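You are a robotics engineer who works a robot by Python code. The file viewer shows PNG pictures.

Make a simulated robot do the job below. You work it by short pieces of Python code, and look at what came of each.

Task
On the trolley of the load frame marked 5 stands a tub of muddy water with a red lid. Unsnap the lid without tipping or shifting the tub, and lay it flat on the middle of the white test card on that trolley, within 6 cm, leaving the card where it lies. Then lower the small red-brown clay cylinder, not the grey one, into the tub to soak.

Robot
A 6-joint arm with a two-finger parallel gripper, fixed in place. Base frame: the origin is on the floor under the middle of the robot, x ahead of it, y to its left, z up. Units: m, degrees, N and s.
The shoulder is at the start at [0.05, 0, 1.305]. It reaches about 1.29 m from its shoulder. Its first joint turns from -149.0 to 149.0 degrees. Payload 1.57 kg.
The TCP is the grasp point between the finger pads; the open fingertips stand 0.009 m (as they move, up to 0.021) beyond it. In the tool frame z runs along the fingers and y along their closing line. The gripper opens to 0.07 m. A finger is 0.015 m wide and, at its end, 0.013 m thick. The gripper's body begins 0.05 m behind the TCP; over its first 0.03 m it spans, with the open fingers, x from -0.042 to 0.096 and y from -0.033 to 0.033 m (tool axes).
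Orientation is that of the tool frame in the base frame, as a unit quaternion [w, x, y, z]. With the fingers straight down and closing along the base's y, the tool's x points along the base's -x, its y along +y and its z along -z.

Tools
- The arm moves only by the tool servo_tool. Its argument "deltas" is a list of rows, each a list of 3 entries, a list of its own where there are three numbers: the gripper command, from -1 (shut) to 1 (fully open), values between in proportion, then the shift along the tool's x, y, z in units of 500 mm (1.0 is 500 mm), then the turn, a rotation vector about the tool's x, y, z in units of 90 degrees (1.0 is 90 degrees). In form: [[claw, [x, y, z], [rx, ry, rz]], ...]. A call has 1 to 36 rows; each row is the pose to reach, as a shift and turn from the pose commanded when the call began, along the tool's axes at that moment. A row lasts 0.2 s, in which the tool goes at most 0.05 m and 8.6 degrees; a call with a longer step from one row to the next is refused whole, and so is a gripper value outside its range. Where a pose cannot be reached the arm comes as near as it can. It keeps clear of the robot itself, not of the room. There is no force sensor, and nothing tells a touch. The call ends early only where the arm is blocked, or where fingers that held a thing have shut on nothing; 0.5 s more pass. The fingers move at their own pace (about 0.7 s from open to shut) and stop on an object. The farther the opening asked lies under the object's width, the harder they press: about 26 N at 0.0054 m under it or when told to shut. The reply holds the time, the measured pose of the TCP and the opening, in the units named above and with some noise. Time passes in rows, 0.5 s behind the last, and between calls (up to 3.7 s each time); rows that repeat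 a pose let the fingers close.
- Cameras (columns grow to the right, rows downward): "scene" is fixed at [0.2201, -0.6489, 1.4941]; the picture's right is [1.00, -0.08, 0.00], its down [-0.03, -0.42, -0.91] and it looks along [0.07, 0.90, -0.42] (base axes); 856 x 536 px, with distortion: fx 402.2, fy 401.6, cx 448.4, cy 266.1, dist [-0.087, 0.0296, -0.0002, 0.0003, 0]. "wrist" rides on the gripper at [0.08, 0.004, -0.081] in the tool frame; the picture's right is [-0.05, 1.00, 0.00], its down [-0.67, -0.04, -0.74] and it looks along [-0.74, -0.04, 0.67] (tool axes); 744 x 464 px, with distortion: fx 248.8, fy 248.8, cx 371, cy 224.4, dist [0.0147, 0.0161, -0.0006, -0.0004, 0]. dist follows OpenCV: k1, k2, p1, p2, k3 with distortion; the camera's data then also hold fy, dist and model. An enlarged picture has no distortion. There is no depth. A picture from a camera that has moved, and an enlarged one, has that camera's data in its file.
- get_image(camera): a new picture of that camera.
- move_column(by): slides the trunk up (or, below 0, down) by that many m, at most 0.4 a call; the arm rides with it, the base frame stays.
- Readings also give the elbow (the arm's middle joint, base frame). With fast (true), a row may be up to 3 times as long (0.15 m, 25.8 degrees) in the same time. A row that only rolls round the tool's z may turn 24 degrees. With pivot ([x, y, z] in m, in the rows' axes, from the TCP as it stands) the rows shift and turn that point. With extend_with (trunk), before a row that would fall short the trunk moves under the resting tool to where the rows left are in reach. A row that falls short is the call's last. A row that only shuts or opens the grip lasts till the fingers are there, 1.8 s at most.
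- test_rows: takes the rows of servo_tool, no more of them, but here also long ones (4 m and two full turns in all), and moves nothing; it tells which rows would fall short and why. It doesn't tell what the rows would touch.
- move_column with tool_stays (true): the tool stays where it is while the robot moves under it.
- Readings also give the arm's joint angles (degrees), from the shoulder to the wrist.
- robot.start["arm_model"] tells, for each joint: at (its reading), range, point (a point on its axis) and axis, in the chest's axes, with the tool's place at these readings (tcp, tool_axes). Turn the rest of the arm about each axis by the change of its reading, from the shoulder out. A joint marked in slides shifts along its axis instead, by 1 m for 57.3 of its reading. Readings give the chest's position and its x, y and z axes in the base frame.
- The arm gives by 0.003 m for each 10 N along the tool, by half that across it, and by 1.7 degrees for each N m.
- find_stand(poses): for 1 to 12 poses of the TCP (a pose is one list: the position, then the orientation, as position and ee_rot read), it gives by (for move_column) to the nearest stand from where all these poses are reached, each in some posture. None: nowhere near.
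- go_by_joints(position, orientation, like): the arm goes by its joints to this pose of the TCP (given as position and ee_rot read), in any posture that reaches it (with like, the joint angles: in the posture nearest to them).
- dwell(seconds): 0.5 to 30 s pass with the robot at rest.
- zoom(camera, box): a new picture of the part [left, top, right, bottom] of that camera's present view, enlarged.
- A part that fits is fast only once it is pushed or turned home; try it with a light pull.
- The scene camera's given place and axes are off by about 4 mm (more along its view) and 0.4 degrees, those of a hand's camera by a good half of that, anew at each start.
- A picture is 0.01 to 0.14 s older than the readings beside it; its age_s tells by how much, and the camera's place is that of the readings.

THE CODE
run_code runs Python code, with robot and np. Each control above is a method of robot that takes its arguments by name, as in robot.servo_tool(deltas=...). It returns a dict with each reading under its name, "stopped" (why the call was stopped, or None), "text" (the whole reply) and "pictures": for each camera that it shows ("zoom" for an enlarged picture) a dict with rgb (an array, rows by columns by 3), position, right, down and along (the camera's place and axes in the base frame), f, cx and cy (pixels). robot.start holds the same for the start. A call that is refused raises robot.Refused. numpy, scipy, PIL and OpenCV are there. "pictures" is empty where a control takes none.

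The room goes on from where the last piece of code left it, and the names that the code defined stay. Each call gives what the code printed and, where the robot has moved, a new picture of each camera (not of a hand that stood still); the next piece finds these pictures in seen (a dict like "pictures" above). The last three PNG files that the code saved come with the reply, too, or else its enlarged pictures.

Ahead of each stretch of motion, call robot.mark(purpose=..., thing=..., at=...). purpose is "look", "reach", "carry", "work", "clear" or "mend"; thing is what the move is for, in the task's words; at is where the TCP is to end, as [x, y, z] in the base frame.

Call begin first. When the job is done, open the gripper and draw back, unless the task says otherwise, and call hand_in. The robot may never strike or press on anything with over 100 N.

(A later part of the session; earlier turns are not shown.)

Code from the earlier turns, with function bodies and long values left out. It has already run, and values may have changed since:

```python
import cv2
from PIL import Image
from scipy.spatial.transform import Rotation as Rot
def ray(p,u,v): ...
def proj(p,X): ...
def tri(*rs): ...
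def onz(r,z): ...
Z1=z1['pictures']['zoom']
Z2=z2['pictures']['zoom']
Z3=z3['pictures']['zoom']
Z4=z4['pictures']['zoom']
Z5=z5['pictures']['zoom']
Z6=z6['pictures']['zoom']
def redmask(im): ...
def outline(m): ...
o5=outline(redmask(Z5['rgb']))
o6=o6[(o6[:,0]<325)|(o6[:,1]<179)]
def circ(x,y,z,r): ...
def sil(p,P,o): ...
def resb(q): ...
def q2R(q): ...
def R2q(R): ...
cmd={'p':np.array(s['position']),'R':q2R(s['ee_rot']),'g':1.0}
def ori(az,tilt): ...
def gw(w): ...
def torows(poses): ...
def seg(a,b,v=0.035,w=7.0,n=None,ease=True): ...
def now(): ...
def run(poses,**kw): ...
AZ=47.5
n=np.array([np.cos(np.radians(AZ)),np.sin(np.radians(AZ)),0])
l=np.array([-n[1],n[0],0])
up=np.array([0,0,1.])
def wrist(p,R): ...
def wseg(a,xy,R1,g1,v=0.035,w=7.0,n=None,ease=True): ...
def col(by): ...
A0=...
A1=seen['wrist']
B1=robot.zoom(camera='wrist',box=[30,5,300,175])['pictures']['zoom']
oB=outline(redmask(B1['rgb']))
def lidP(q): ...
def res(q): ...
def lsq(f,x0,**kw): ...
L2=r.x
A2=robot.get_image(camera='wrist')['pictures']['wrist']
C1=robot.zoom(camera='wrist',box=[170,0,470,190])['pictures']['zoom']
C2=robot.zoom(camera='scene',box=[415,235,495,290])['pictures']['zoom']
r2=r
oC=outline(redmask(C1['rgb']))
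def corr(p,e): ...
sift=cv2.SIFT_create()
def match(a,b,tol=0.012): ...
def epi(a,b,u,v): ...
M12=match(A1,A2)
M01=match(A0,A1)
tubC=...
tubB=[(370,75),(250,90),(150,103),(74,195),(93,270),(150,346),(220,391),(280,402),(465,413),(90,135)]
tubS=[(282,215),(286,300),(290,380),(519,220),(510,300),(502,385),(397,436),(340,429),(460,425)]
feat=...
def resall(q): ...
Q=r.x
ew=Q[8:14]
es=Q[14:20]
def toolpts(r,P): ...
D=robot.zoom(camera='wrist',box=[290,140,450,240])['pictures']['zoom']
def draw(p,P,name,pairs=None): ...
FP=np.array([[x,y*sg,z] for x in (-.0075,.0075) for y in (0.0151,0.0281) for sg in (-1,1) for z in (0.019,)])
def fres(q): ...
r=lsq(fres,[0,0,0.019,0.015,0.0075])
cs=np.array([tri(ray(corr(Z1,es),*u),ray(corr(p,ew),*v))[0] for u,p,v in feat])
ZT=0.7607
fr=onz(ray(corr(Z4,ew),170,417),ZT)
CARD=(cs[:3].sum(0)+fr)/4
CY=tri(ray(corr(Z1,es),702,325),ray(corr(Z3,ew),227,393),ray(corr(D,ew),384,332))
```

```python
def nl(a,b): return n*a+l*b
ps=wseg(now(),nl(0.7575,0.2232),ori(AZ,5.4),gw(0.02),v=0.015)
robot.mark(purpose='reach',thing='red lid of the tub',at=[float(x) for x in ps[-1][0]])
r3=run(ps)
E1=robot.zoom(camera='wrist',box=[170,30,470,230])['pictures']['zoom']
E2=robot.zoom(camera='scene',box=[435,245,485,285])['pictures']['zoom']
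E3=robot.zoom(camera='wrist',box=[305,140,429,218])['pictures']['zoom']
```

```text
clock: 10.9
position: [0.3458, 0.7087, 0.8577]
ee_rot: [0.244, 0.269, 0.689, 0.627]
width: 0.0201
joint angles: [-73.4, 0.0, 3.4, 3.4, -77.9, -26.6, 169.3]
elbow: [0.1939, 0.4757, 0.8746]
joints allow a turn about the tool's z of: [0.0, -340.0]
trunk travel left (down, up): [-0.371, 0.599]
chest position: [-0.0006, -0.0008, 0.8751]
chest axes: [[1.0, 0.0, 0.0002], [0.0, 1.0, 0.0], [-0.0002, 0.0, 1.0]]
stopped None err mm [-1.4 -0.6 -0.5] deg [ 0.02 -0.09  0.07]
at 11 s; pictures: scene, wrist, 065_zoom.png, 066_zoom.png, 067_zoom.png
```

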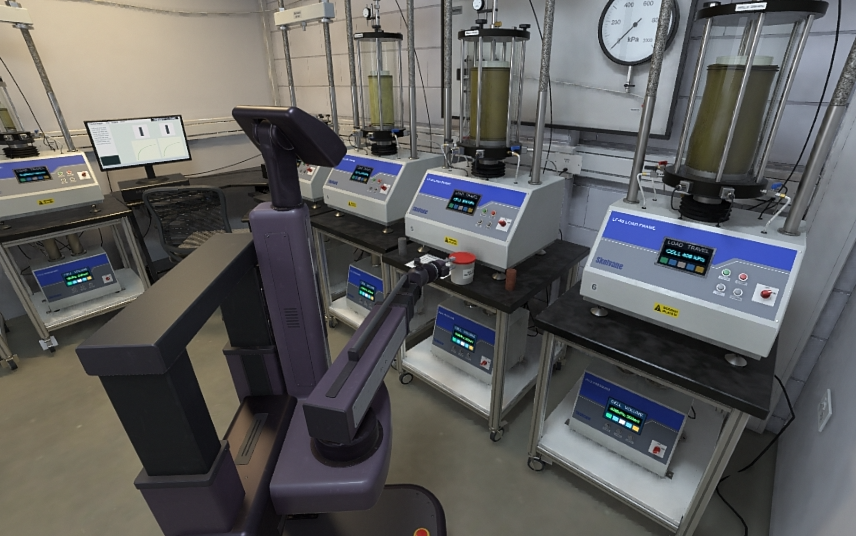

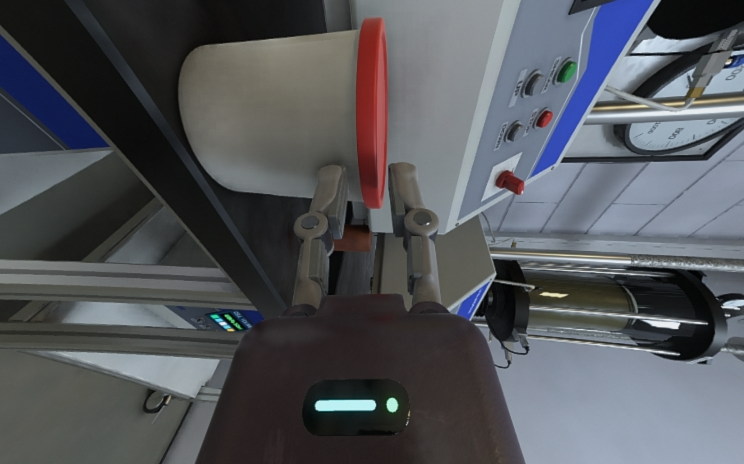

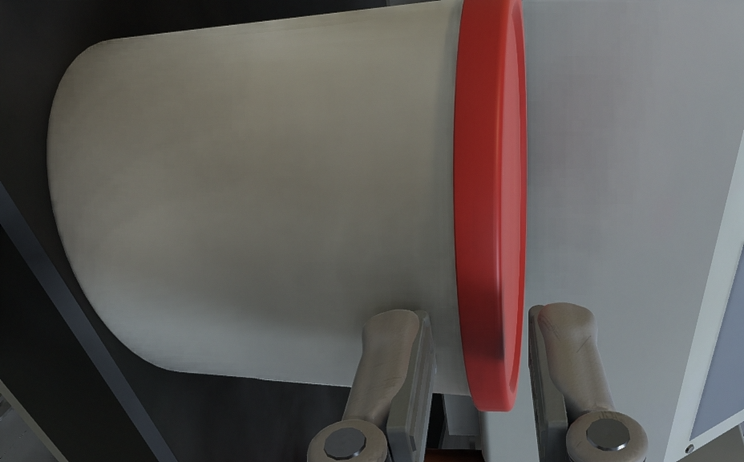

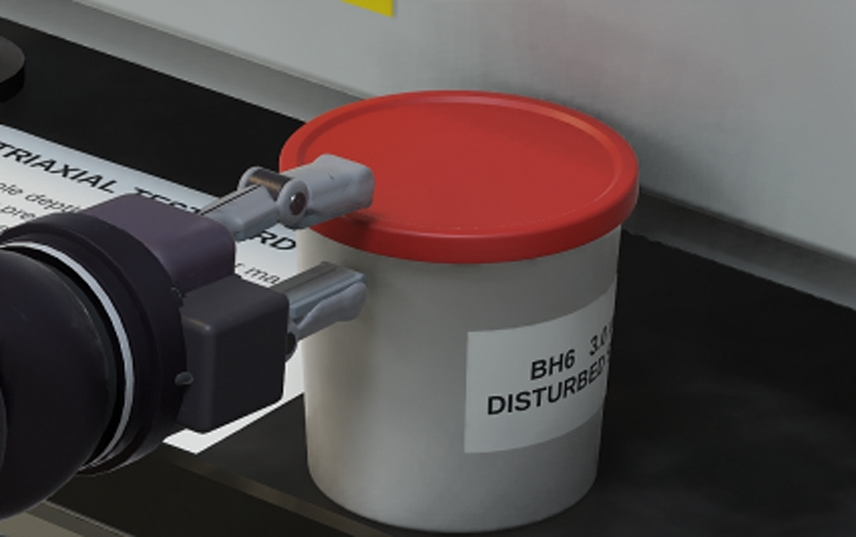

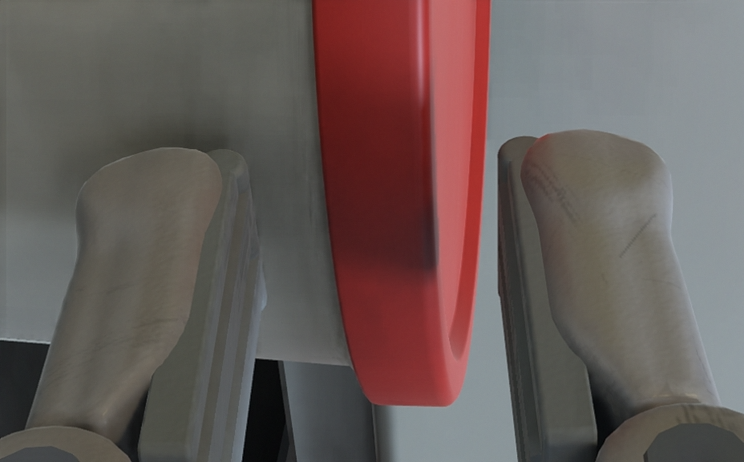

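```python
E4=robot.zoom(camera='wrist',box=[170,5,520,223])['pictures']['zoom']
oE=outline(redmask(E4['rgb']))
r=lsq(lambda q:sil(corr(E4,ew),lidP([q[0],q[1],q[2],Q[3],q[3]]),oE[::5]),[Q[0],Q[1],Q[2],Q[4]]);print(r.x,np.std(r.fun),r.x[:3]@n,r.x[:3]@l)
def fres(q):
    dx,dy,zt_,h,wd=q
    Pw=np.array([[dx+wd,dy+h,zt_],[dx-wd,dy+h,zt_],[dx+wd,dy-h,zt_],[dx-wd,dy-h,zt_]])
    a=proj(corr(E3,ew),toolpts(r3,Pw))-np.array([(498,140),(499,296),(244,152),(266,306)])
    b=proj(corr(E2,es),toolpts(r3,Pw[1:]))-np.array([(373,206),(326,261),(365,275)])
    return np.r_[a.ravel()/3,b.ravel()]
r=lsq(fres,[0,0,0.019,0.015,0.0075]);print(np.round(r.x,4),np.round(r.fun,1))
tip=toolpts(r3,np.array([[r.x[0],r.x[1]+sg*r.x[3],r.x[2]] for sg in (1,-1)]));print(tip@n,tip@l,tip[:,2])
print(E3['position'],E4['position'],E1['position'])
```

```text
[3.75026983e-01 7.62372023e-01 8.57315268e-01 1.70827340e-05] 4.631849633980168 0.8154441717473199 0.2385521778797089
[0.0049 0.0015 0.0222 0.0104 0.0079] [-0.3  1.4 -0.6 -0.7 -1.6  1.3 -1.2 -0.7 -0.1 -1.1 -2.4 -2.1  2.5 -1.3]
[0.77932788 0.77735471] [0.22870898 0.22873506] [0.86749584 0.84669568]
[0.2324 0.7074 0.8711] [0.2324 0.7074 0.8711] [0.2324 0.7074 0.8711]
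at 11 s; pictures: 069_zoom.png
```

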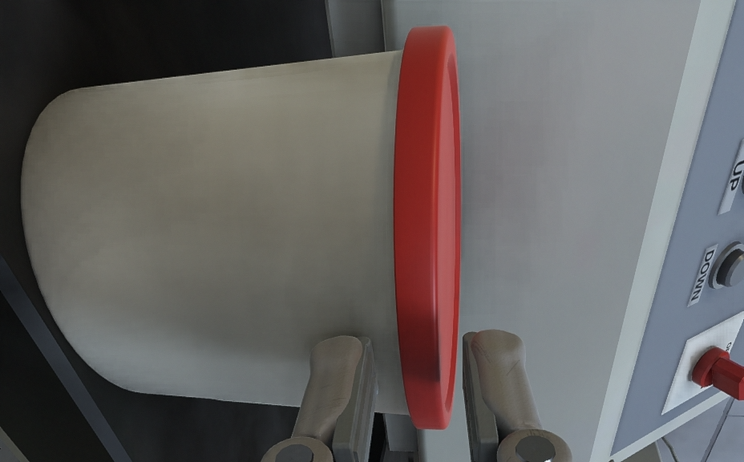

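```python
def redmask2(im):
    im=im.astype(float);return (im[...,0]>1.45*im[...,1])&(im[...,0]>50)&(im[...,0]>1.35*im[...,2])
oE=outline(redmask2(E4['rgb']))
r=lsq(lambda q:sil(corr(E4,ew),lidP([q[0],q[1],q[2],Q[3],Q[4]]),oE[::5]),[Q[0],Q[1],Q[2]],x_scale=0.001,method='lm');print(r.x,np.std(r.fun),r.x[:3]@n,r.x[:3]@l)
T=np.r_[circ(Q[0],Q[1],Q[5],Q[6]-0.002),circ(Q[0],Q[1],Q[2]-Q[4],Q[7]),circ(Q[0],Q[1],Q[2]-Q[4],Q[3]),circ(Q[0],Q[1],Q[2],Q[3])][::3]
draw(corr(E4,ew),T,'a.png');draw(corr(E2,es),T,'b.png')
```

```text
[0.39185318 0.76720563 0.86184949] 0.4625147016531067 0.8303754995087419 0.22941213963440757
at 11 s; pictures: a.png, b.png
```

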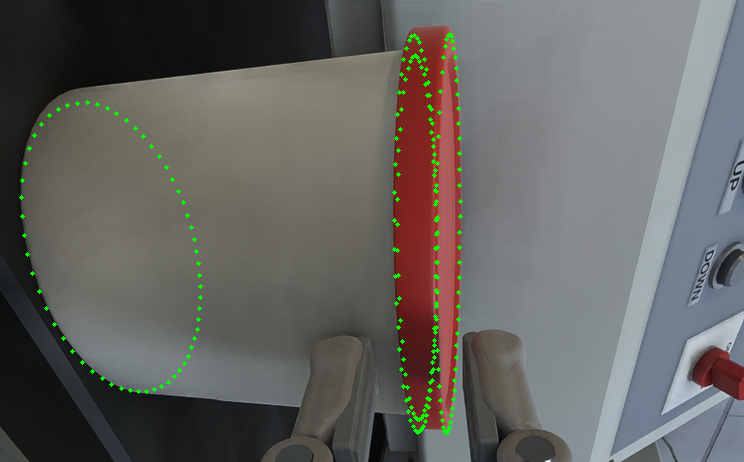

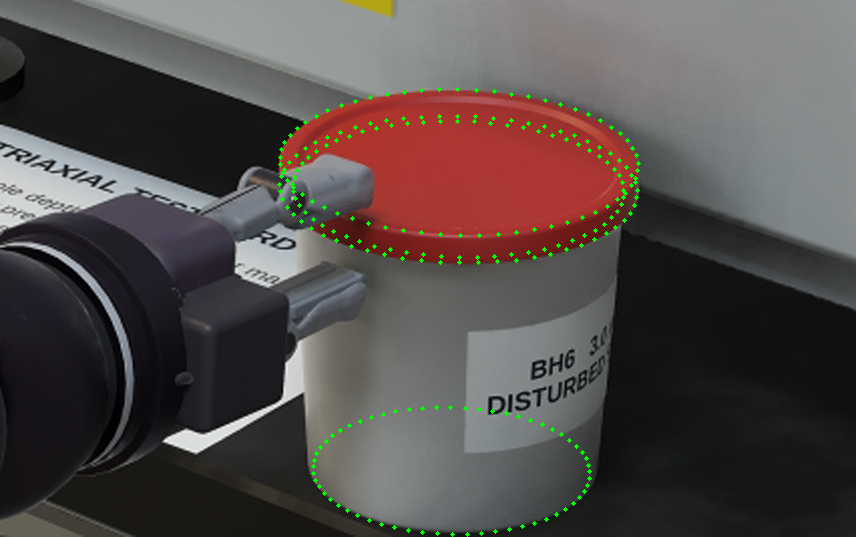

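```python
p0,R0,g0=now()
p1=p0+n*0.0047+l*0.0003
robot.mark(purpose='reach',thing='red lid of the tub',at=[float(x) for x in p1])
r4=run([((p0+p1)/2,R0,g0),(p1,R0,gw(0.015)),(p1,R0,-1)])
def look():
    a=robot.zoom(camera='wrist',box=[170,5,520,223])['pictures']['zoom']
    b=robot.zoom(camera='scene',box=[435,245,485,285])['pictures']['zoom']
    c=robot.zoom(camera='wrist',box=[305,140,429,218])['pictures']['zoom']
    return a,b,c
F=look()
```

```text
clock: 11.8
position: [0.3486, 0.7117, 0.8579]
ee_rot: [0.244, 0.269, 0.689, 0.627]
width: 0.0097
joint angles: [-73.2, 0.0, 3.5, 3.5, -77.6, -26.4, 168.9]
elbow: [0.1973, 0.4808, 0.874]
joints allow a turn about the tool's z of: [0.0, -340.0]
trunk travel left (down, up): [-0.371, 0.599]
chest position: [-0.0007, -0.0009, 0.8752]
chest axes: [[1.0, 0.0, 0.0003], [0.0, 1.0, 0.0002], [-0.0003, -0.0002, 1.0]]
stopped None err mm [-1.6 -1.2 -0.3] deg [ 0.02 -0.09  0.07]
at 12 s; pictures: scene, wrist, 071_zoom.png, 072_zoom.png, 073_zoom.png
```

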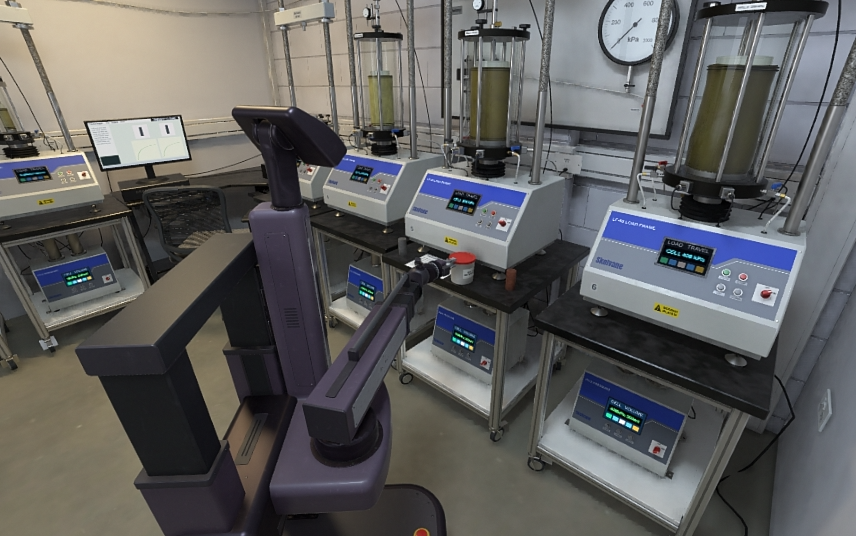

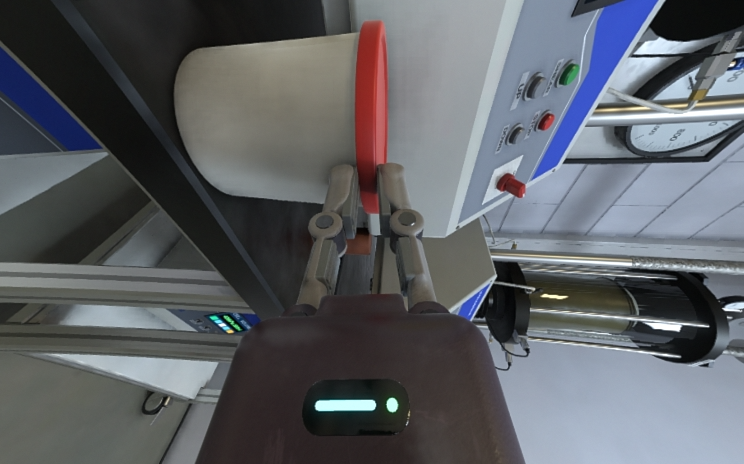

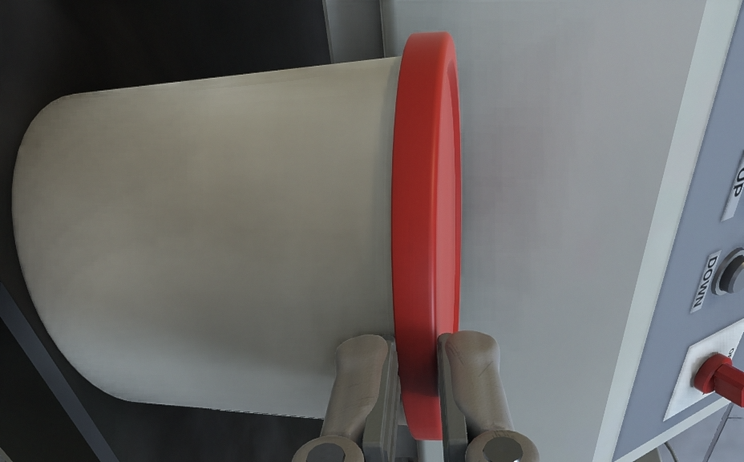

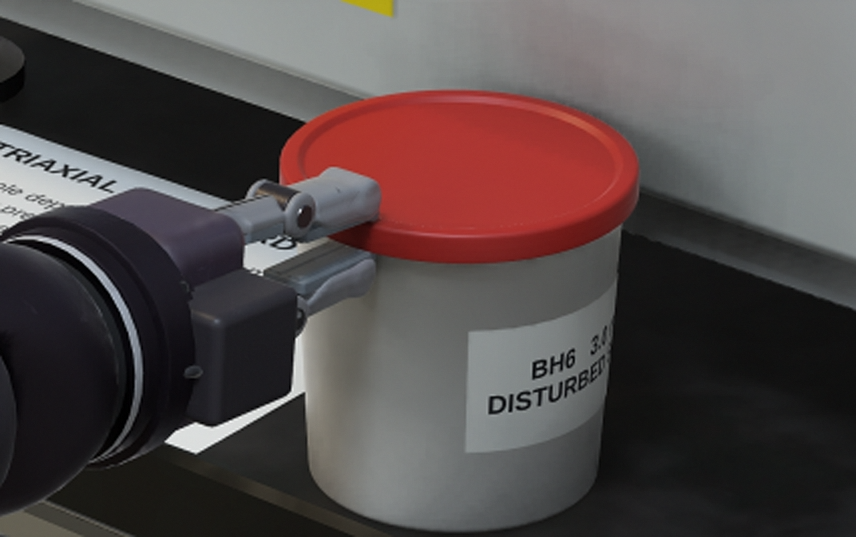

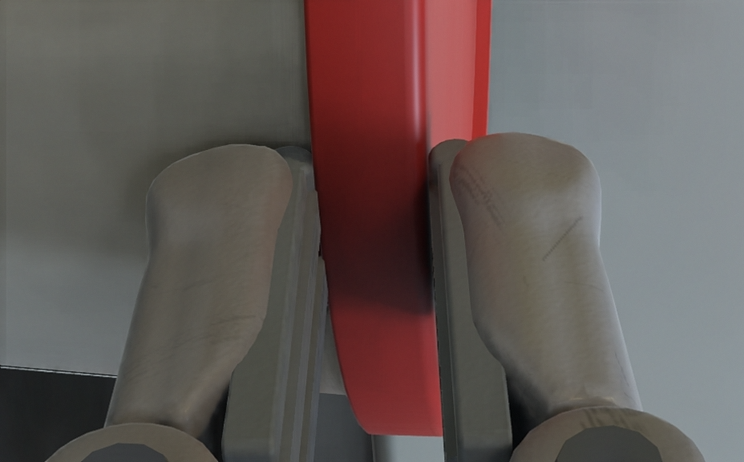

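```python
robot.mark(purpose='work',thing='red lid of the tub',at=[float(x) for x in cmd['p']+up*0.006])
r5=col(0.006)
G=look()
```

```text
clock: 12.5
position: [0.3487, 0.7138, 0.8614]
ee_rot: [0.242, 0.27, 0.691, 0.626]
width: 0.0097
joint angles: [-73.2, 0.0, 3.5, 3.5, -76.9, -26.5, 168.4]
elbow: [0.1931, 0.4794, 0.881]
trunk travel left (down, up): [-0.377, 0.593]
chest position: [0.0001, 0.0014, 0.881]
chest axes: [[1.0, 0.0, 0.0], [0.0, 1.0, -0.0006], [0.0, 0.0006, 1.0]]
stopped None err mm [-1.5  0.9 -2.8]
at 13 s; pictures: scene, wrist, 076_zoom.png, 077_zoom.png, 078_zoom.png
```

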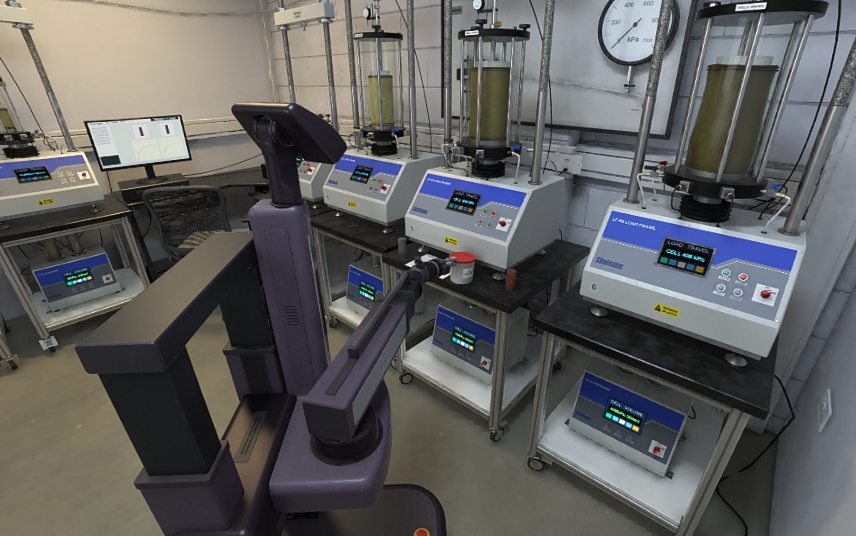

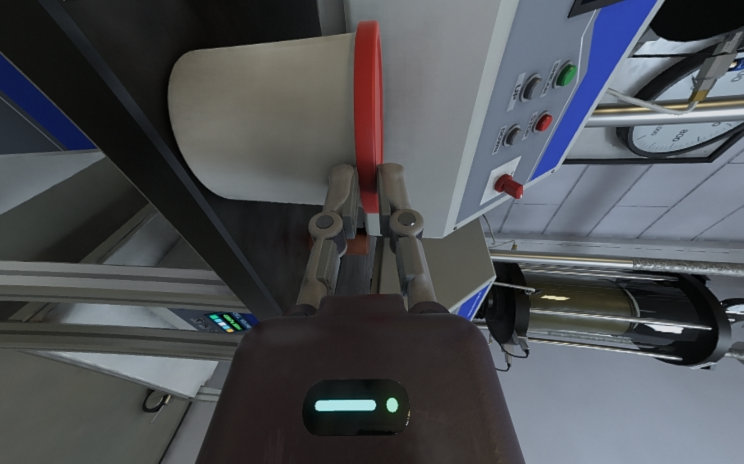

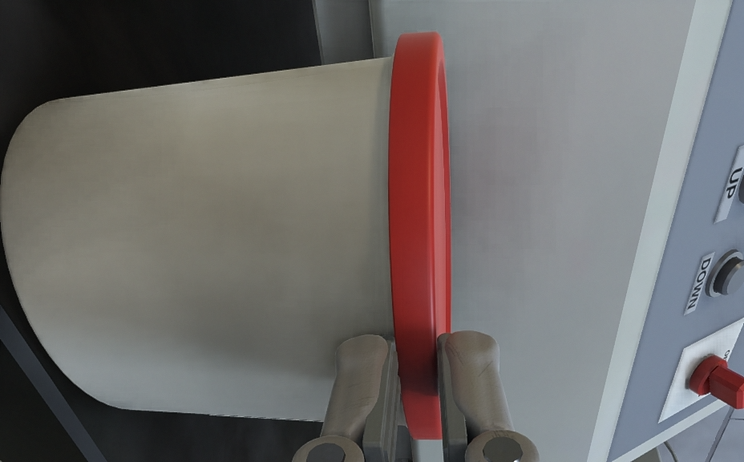

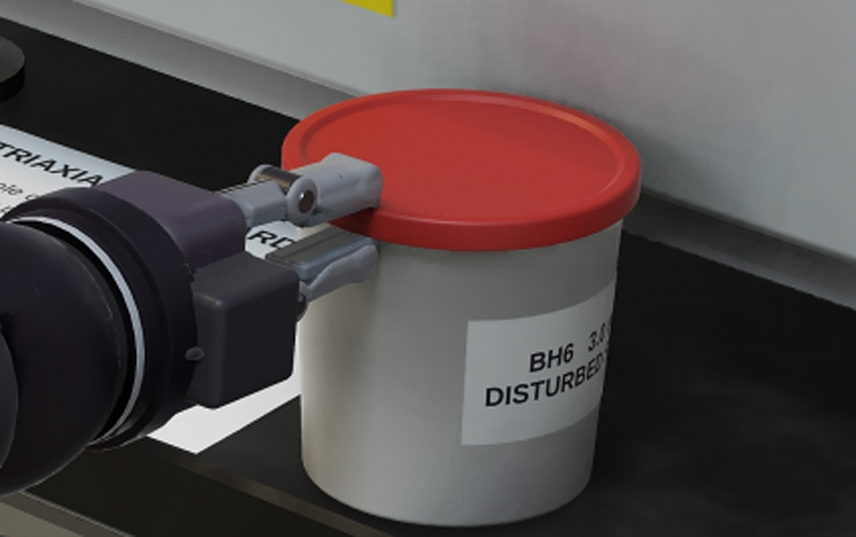

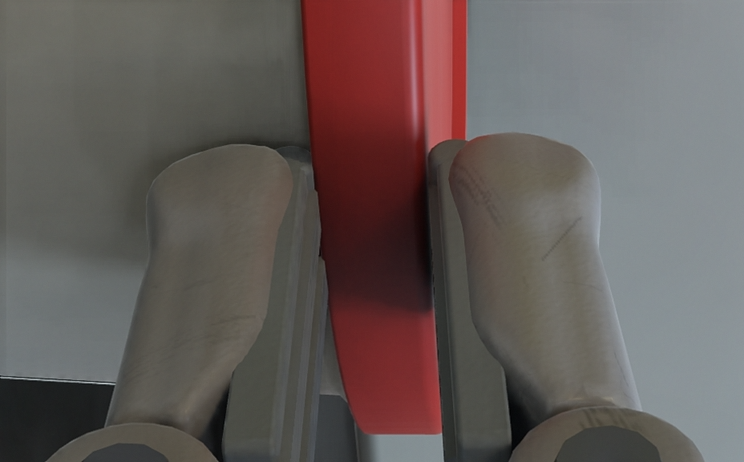

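```python
G2=look()
def fitlid(views,x0=None):
    os_=[(p,outline(redmask2(p['rgb'])),m) for p,m in views]
    def P(q):
        P0=lidP([0,0,0,Q[3],Q[4]])
        return Rot.from_rotvec(l*q[3]*10+n*q[4]*10).apply(P0)+np.array([Q[0],Q[1],Q[2]])+n*q[0]+l*q[1]+up*q[2]
    def f(q): return np.concatenate([sil(p,P(q),o[m(o)][::4]) for p,o,m in os_])
    r=lsq(f,np.zeros(5),x_scale=0.001,loss='soft_l1')
    return np.round(r.x[:3]*1000,1),np.round(np.degrees(r.x[3:]*10),2),np.round(np.std(r.fun),2)
for V in (F,G,G2):
    print(fitlid([(corr(V[1],es),lambda o:(o[:,0]>400)|(o[:,1]<140))]), fitlid([(corr(V[0],ew),lambda o:(o[:,1]<320)|(o[:,1]>436))]))
a=np.dstack([F[1]['rgb'][...,0],G2[1]['rgb'][...,0],G2[1]['rgb'][...,0]])
Image.fromarray(np.clip(a*1.5,0,255).astype(np.uint8)).save('a.png')
print(robot.get_image(camera='wrist').keys())
```

```text
(array([-8.6, -6. ,  4.7]), array([-0.34, -0.18]), np.float64(0.45)) (array([ 0.6, -0.2,  0.4]), array([-0.35, -0.07]), np.float64(0.3))
(array([-6.9, -5.4,  6.1]), array([ 2.24, -0.23]), np.float64(0.48)) (array([1.2, 0.8, 1.3]), array([ 2.23, -0.22]), np.float64(0.33))
(array([-6.7, -5.3,  6. ]), array([ 2.25, -0.21]), np.float64(0.47)) (array([1.2, 0.8, 1.3]), array([ 2.24, -0.23]), np.float64(0.33))
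dict_keys(['stopped', 'text', 'taken', 'pictures'])
at 13 s; pictures: a.png
```

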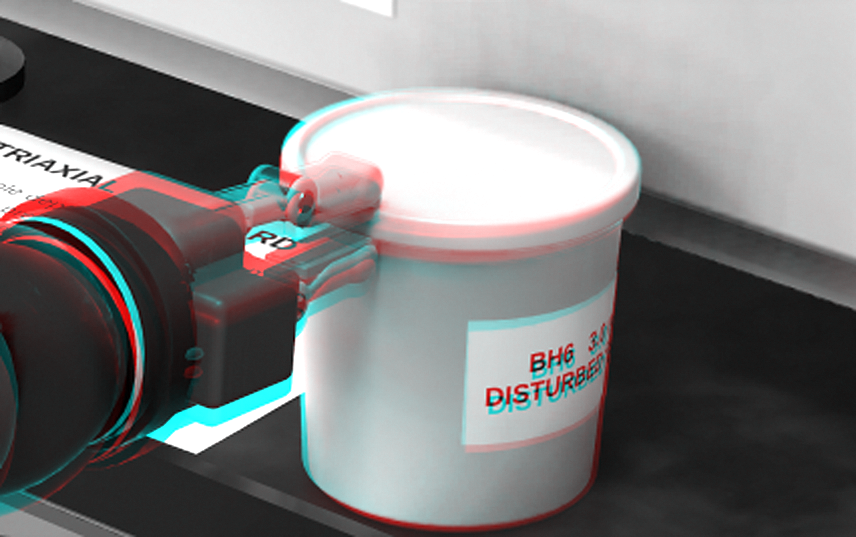

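```python
p0,R0,g0=now()
for dz in (0.002,0.003,0.004,0.006):
    print(dz,robot.test_rows(deltas=torows([(p0-up*dz,R0,-1)]))['text'])
robot.mark(purpose='mend',thing='red lid of the tub',at=[float(x) for x in p0-up*0.006])
r6=col(-0.006)
H=look()
for V in (F,H):
    print(fitlid([(corr(V[1],es),lambda o:(o[:,0]>400)|(o[:,1]<140))]), fitlid([(corr(V[0],ew),lambda o:(o[:,1]<320)|(o[:,1]>436))]))
```

```text
0.002 every row is in reach
0.003 every row is in reach
0.004 would fall short: row 1 (row 1: the arm can't take that pose from this posture; short by 0.003 m and 0.0 degrees; no clear posture reaches the last pose from here; with extend_with the robot looks for a place from which the rows are in reach)
0.006 would fall short: row 1 (row 1: the arm can't take that pose from this posture; short by 0.006 m and 0.0 degrees; no clear posture reaches the last pose from here; with extend_with the robot looks for a place from which the rows are in reach)
clock: 13.2
position: [0.3482, 0.7115, 0.858]
ee_rot: [0.244, 0.269, 0.689, 0.628]
width: 0.0097
joint angles: [-73.3, 0.0, 3.5, 3.5, -78.0, -26.4, 169.4]
elbow: [0.1936, 0.4787, 0.8722]
trunk travel left (down, up): [-0.371, 0.599]
chest position: [-0.0005, -0.001, 0.8752]
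chest axes: [[1.0, 0.0, 0.0002], [0.0, 1.0, -0.0001], [-0.0002, 0.0001, 1.0]]
stopped None err mm [-2.  -1.4 -0.2]
(array([-8.6, -6. ,  4.7]), array([-0.34, -0.18]), np.float64(0.45)) (array([ 0.6, -0.2,  0.4]), array([-0.35, -0.07]), np.float64(0.3))
(array([-9.4, -6.1,  5.2]), array([ 0.03, -0.25]), np.float64(0.47)) (array([-0.8,  0.2,  0.9]), array([ 0.01, -0.11]), np.float64(0.36))
at 13 s; pictures: scene, wrist, 089_zoom.png, 090_zoom.png, 091_zoom.png
```

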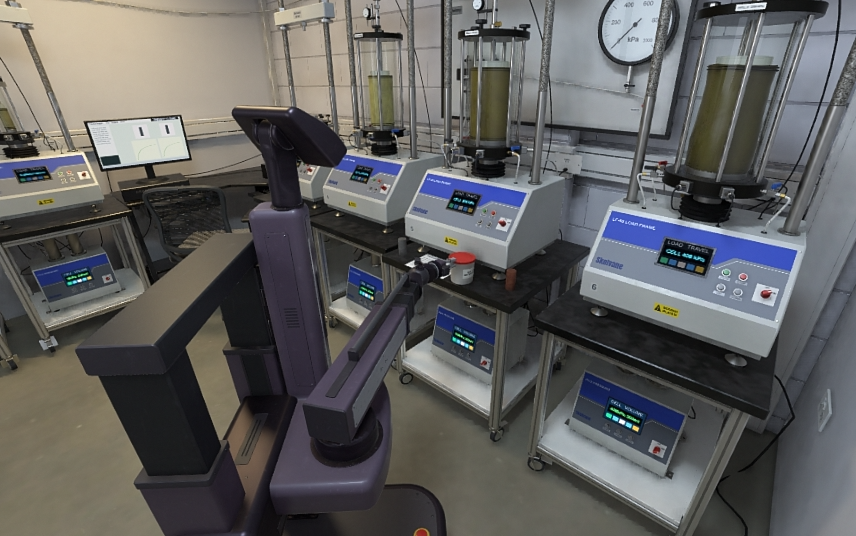

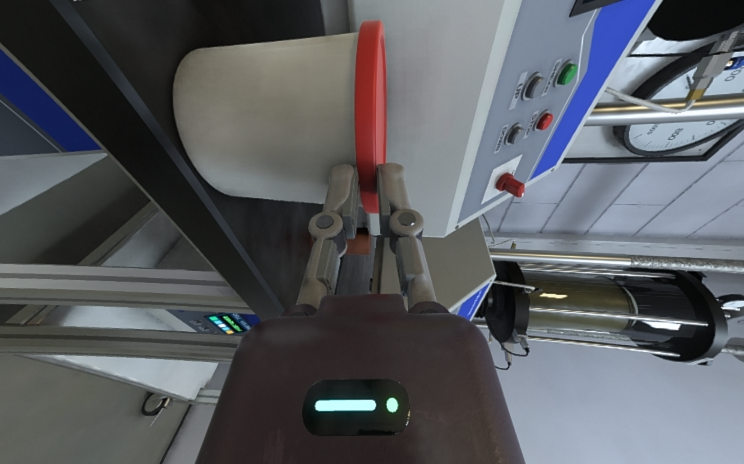

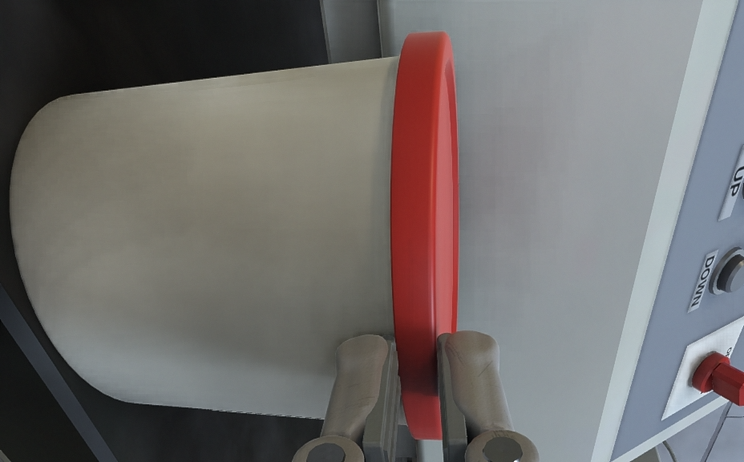

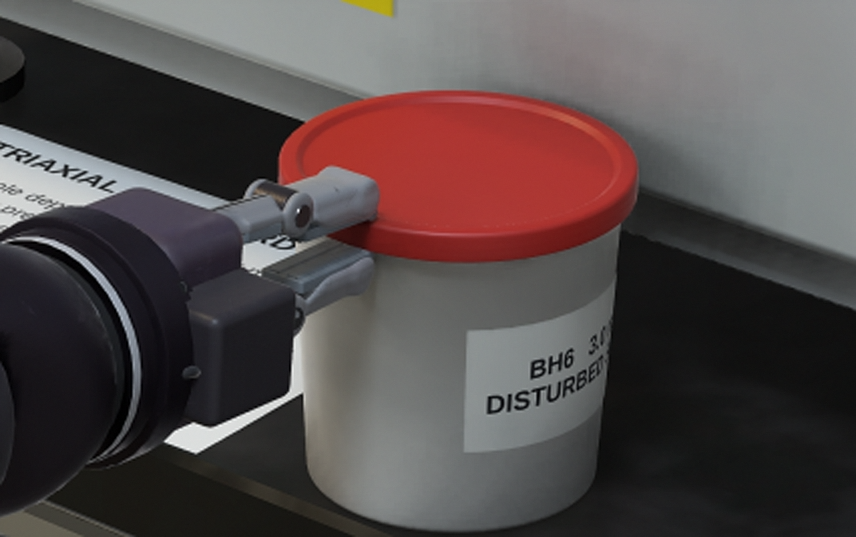

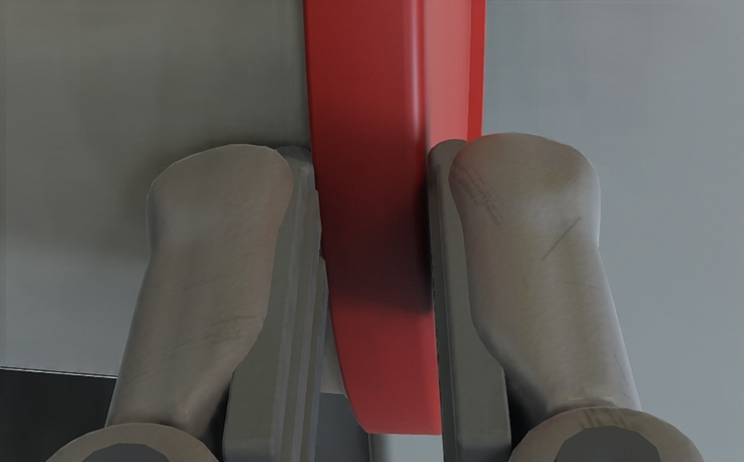

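```python
def ori2(az,tilt): return ori(az,tilt)*Rot.from_rotvec([0,0,-np.pi])
p0,R0,g0=now();g=gw(0.02)
ps=[(p0,R0,g),(p0-n*0.012,R0,g)]
ps+=wseg(ps[-1],p0-n*0.02,ori(AZ,-3),g,n=2)
pe,Re,_=ps[-1]
ps+=[(pe,Re*Rot.from_rotvec([0,0,-22.5*i],degrees=True),g) for i in range(1,9)]
t=robot.test_rows(deltas=torows(ps))['text'];print(t)
dz=-0.207*(np.sin(np.radians(5.4))+np.sin(np.radians(3)))
if 'every row' in t:
    robot.mark(purpose='mend',thing='red lid of the tub',at=[float(x) for x in pe+up*dz])
    run(ps)
    r7=col(dz)
    J=look()
```

```text
would fall short: row 3, 4, 5 (row 3: joint 6 at its end (1 is at the shoulder); short by 0.008 m and 2.0 degrees; another posture of the arm reaches the last pose; with extend_with the robot looks for a place from which the rows are in reach)
at 13 s; pictures: scene, wrist
```

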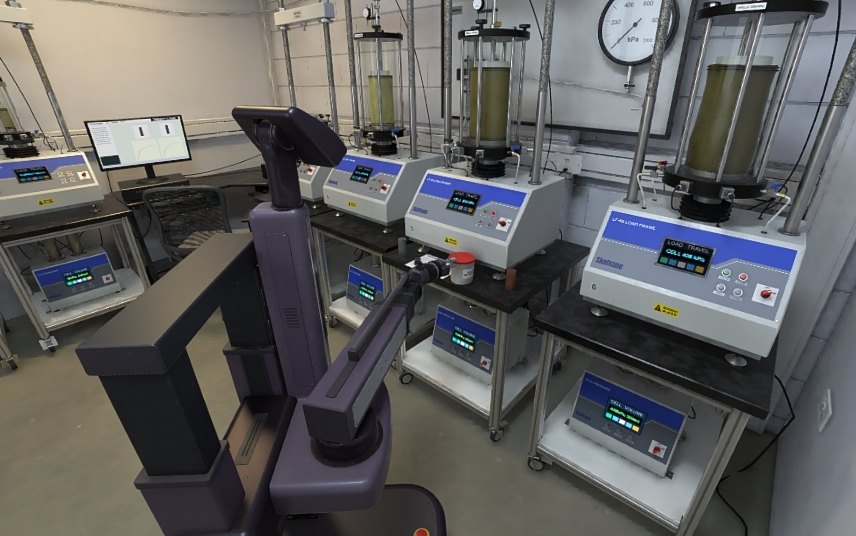

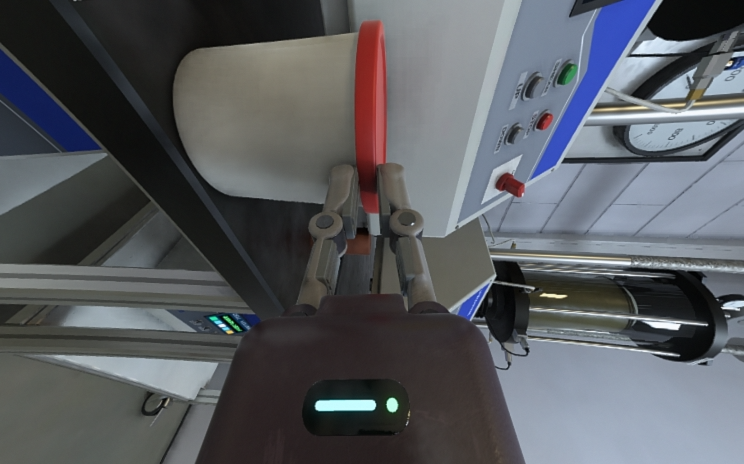

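```python
p0,R0,g0=now();g=gw(0.02)
ps=[(p0,R0,g),(p0-n*0.018,R0,g)]
pe,Re,_=ps[-1]
ps+=[(pe,Re*Rot.from_rotvec([0,0,-22.5*i],degrees=True),g) for i in range(1,9)]
ps+=wseg(ps[-1],p0-n*0.014+l*0.004,ori2(AZ,-3),g,n=2)
t=robot.test_rows(deltas=torows(ps))['text'];print(t)
if 'every row' in t:
    robot.mark(purpose='mend',thing='red lid of the tub',at=[float(x) for x in ps[-1][0]+up*dz])
    run(ps)
    J0=robot.get_image(camera='wrist')['pictures']['wrist']
    r7=col(dz)
    def look():
        a=robot.zoom(camera='wrist',box=[260,0,620,224])['pictures']['zoom']
        b=robot.zoom(camera='scene',box=[435,245,485,285])['pictures']['zoom']
        c=robot.zoom(camera='wrist',box=[305,140,429,218])['pictures']['zoom']
        return a,b,c
    J=look()
```

```text
every row is in reach
clock: 16.4
position: [0.3374, 0.7045, 0.8847]
ee_rot: [0.675, -0.643, 0.25, -0.262]
width: 0.0194
joint angles: [-74.1, 0.0, 3.1, 3.1, -96.4, -26.6, 5.8]
elbow: [0.1845, 0.4704, 0.8781]
joints allow a turn about the tool's z of: [160.0, -180.0]
trunk travel left (down, up): [-0.371, 0.599]
chest position: [-0.0005, -0.001, 0.8754]
chest axes: [[1.0, 0.0, 0.0002], [0.0, 1.0, -0.0001], [-0.0002, 0.0001, 1.0]]
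stopped None err mm [-0.3 -0.8 -0.7] deg [-0.23 -0.04  0.03]
clock: 17.2
position: [0.336, 0.706, 0.853]
ee_rot: [0.676, -0.642, 0.25, -0.262]
width: 0.0194
joint angles: [-74.1, 0.0, 3.1, 3.1, -96.9, -26.7, 6.2]
elbow: [0.1843, 0.4707, 0.845]
trunk travel left (down, up): [-0.34, 0.63]
chest position: [-0.0003, 0.0009, 0.8435]
chest axes: [[1.0, 0.0, 0.0002], [0.0, 1.0, -0.0002], [-0.0002, 0.0002, 1.0]]
stopped None err mm [-1.7  0.7 -2.1]
at 17 s; pictures: scene, wrist, 099_zoom.png, 100_zoom.png, 101_zoom.png
```

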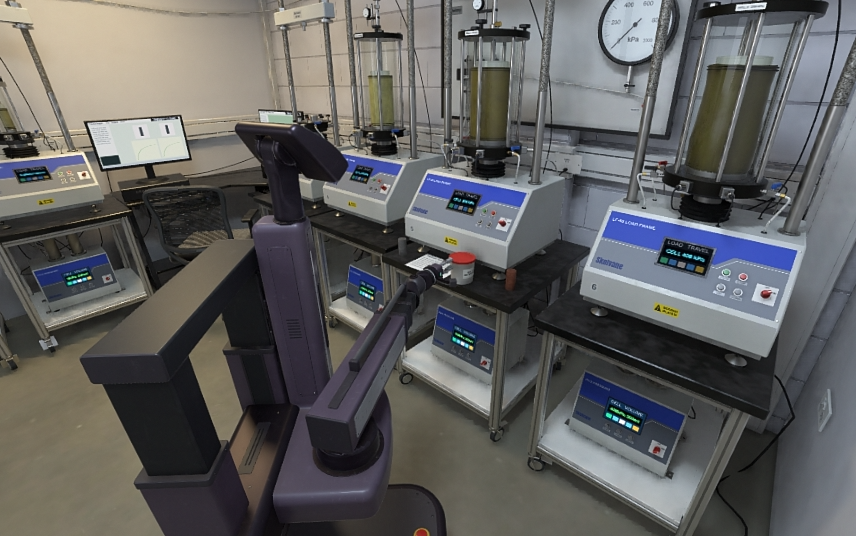

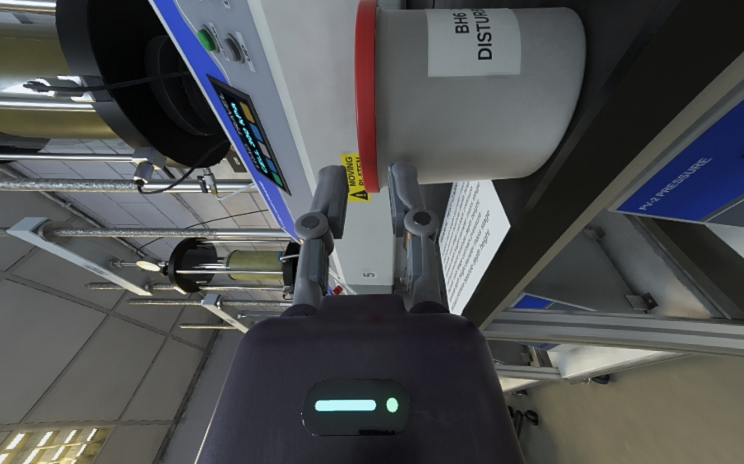

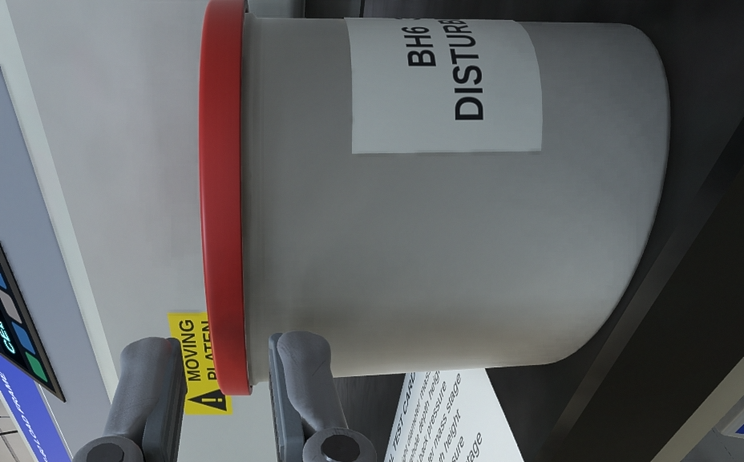

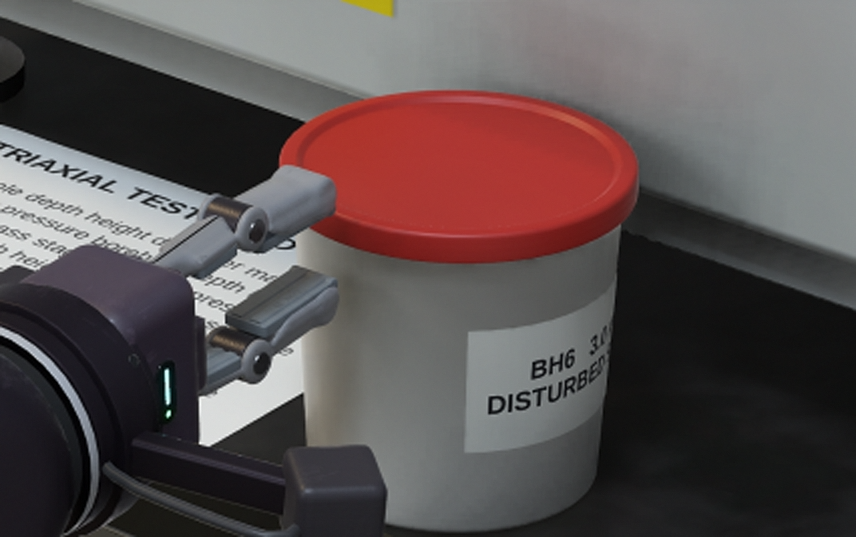

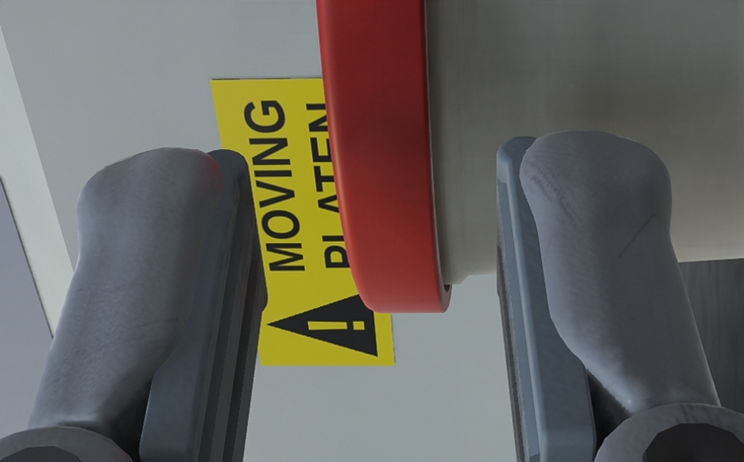

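```python
def lid_in_tool(p,r,m):
    x,ang,sd=fitlid([(corr(p,ew),m)])
    Cw=Q[:3]+(n*x[0]+l*x[1]+up*x[2])/1000
    return np.round(q2R(r['ee_rot']).inv().apply(Cw-np.array(r['position']))*1000,1),x,ang,sd
print(lid_in_tool(F[0],r4,lambda o:(o[:,1]<320)|(o[:,1]>436)))
print(lid_in_tool(H[0],r6,lambda o:(o[:,1]<320)|(o[:,1]>436)))
print(lid_in_tool(J[0],r7,lambda o:(o[:,1]>2)))
tubJ=[(270,17),(330,18),(560,22),(620,23),(655,40),(670,110),(660,185),(620,290),(575,352),(520,365),(420,372),(345,377)]
def tubfit(p,pts):
    def f(q):
        c=Q[:3]+n*q[0]+l*q[1]+up*q[2]
        T=np.r_[circ(c[0],c[1],Q[5]+q[2],Q[6]-0.002),circ(c[0],c[1],Q[5]+0.003+q[2],Q[6]),circ(c[0],c[1],c[2]-Q[4],Q[7])]
        return sil(p,T,pts)
    r=lsq(f,np.zeros(3),x_scale=0.001,method='lm');return np.round(r.x*1000,1),np.round(np.std(r.fun),2)
print(tubfit(corr(J[0],ew),tubJ))
def fres(q):
    dx,dy,zt_,h,wd=q
    Pw=np.array([[dx+wd,dy+h,zt_],[dx-wd,dy+h,zt_],[dx+wd,dy-h,zt_],[dx-wd,dy-h,zt_]])
    a=proj(corr(J[2],ew),toolpts(r7,Pw))-np.array([(496,140),(498,296),(246,152),(268,306)])
    b=proj(corr(J[1],es),toolpts(r7,Pw[:3]))-np.array([(337,281),(297,265),(335,211)])
    return np.r_[a.ravel()/3,b.ravel()]
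r=lsq(fres,[0,0,0.019,0.015,0.0075]);print(np.round(r.x,4),np.round(r.fun,1))
print(np.array(r7['position'])@n,np.array(r7['position'])@l,cmd['p']@n,cmd['p']@l,np.array(r4['position'])@n,np.array(r4['position'])@l)
```

```text
(array([ 4.1, 10.9, 70. ]), array([ 0.6, -0.2,  0.4]), array([-0.35, -0.07]), np.float64(0.3))
(array([ 4.3, 11.1, 69. ]), array([-0.8,  0.2,  0.9]), array([ 0.01, -0.11]), np.float64(0.36))
(array([ 7.4, -6. , 85.8]), array([ 2.6, -6.1,  1.6]), array([-2.44,  1.26]), np.float64(1.51))
(array([ 0.4, -7.9, -0.3]), np.float64(2.73))
[-0.0022 -0.0021  0.0251  0.0107  0.0076] [ 1.3 11.7  0.4  5.5  0.1 11.  -0.5  4.9 12.9 -1.7 10.2 -0.1 13.7  0.9]
0.7475161095468095 0.2292415014084544 0.7482000000000002 0.22750000000000004 0.7602310269825845 0.22380267114805613
at 17 s; pictures: none, as the robot has not moved
```

```python
oJ=outline(redmask2(J[0]['rgb']));oJ=oJ[(oJ[:,1]>2)&~((oJ[:,1]>305)&(oJ[:,0]<205))]
def fing(h,zt_): return np.array([[.0075,h,zt_],[-.0075,h,zt_],[.0075,-h,zt_],[-.0075,-h,zt_]])
def resall2(q):
    ew=q[8:14];es=q[14:20];P=lidP(q)
    T=np.r_[circ(q[0],q[1],q[5],q[6]-0.002),circ(q[0],q[1],q[5]+0.003,q[6]),circ(q[0],q[1],q[2]-q[4],q[7])]
    w=lambda p:corr(p,ew);sc=lambda p:corr(p,es);z20=q[20];z30=z20-0.0012
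    f=[(proj(w(D),toolpts(r2,fing(.0151,z30)))-np.array([(507,112),(503,234),(208,125),(230,247)]))/5,
       (proj(sc(C2),toolpts(r2,fing(.0151,z30)[1:]))-np.array([(328,277),(293,341),(323,352)]))/2,
       (proj(w(E3),toolpts(r3,fing(.01,z20)))-np.array([(498,140),(499,296),(244,152),(266,306)]))/6,
       (proj(sc(E2),toolpts(r3,fing(.01,z20)[1:]))-np.array([(373,206),(326,261),(365,275)]))/2.5,
       (proj(sc(J[1]),toolpts(r7,fing(.0097,z20)[:3]))-np.array([(337,281),(297,265),(335,211)]))/2.5]
    return np.r_[resall(q[:20]),sil(w(J[0]),P,oJ[::15])/1.5,sil(w(J[0]),T,tubJ)/1.5,sil(w(E4),P,oE[::15])/1.5,np.concatenate([a.ravel() for a in f]),(z20-0.0203)/0.0005]
r=lsq(resall2,list(Q)+[0.0203],loss='soft_l1',x_scale=0.001);Q2=r.x
print(np.round(Q2[:8],4),np.round(Q2[8:14],4),np.round(Q2[14:],4),np.std(r.fun),Q2[:3]@n,Q2[:3]@l)
print(np.round(r.fun[-35:],1))
```

```text
[0.3954 0.7639 0.8612 0.0522 0.0082 0.7604 0.0434 0.0481] [0.0014 0.0036 0.0035 0.0061 0.0019 0.0003] [ 0.0081  0.0036 -0.0054 -0.0042  0.     -0.0074  0.0215] 1.9873677127513263 0.830350894913185 0.22458927134266166
[-1.9  0.1 -1.8 -1.6 -0.3  0.2 -0.5 -2.   1.2  0.7  1.   0.2  1.3  0.2
 -3.4  2.7 -3.2  0.5 -2.2  2.6 -2.   0.5 -0.   2.1 -0.   0.9  1.1  0.9
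  0.1  1.5 -0.6  2.2  0.4  5.   2.3]
at 17 s; pictures: none, as the robot has not moved
```

```python
Q=Q2[:20];ew=Q[8:14];es=Q[14:20]
ps=wseg(now(),nl(0.7615,0.2244),ori2(AZ,-3.15),gw(0.016),n=3)
ps.append((ps[-1][0],ps[-1][1],-1))
robot.mark(purpose='reach',thing='red lid of the tub',at=[float(x) for x in ps[-1][0]])
r8=run(ps);print(np.array(r8['position'])@n,np.array(r8['position'])@l)
K=look()
```

```text
clock: 18.5
position: [0.3475, 0.7107, 0.8547]
ee_rot: [0.676, -0.642, 0.25, -0.262]
width: 0.0097
joint angles: [-73.3, 0.0, 3.4, 3.4, -96.9, -25.9, 6.2]
elbow: [0.1957, 0.4792, 0.845]
joints allow a turn about the tool's z of: [160.0, -180.0]
trunk travel left (down, up): [-0.34, 0.63]
chest position: [-0.0003, 0.0007, 0.8452]
chest axes: [[1.0, 0.0, 0.0003], [0.0, 1.0, 0.0], [-0.0003, 0.0, 1.0]]
stopped None err mm [-1.5 -2.3 -0.9] deg [-0.23 -0.04  0.09]
0.7587506004173971 0.22393808601093163
at 19 s; pictures: scene, wrist, 104_zoom.png, 105_zoom.png, 106_zoom.png
```

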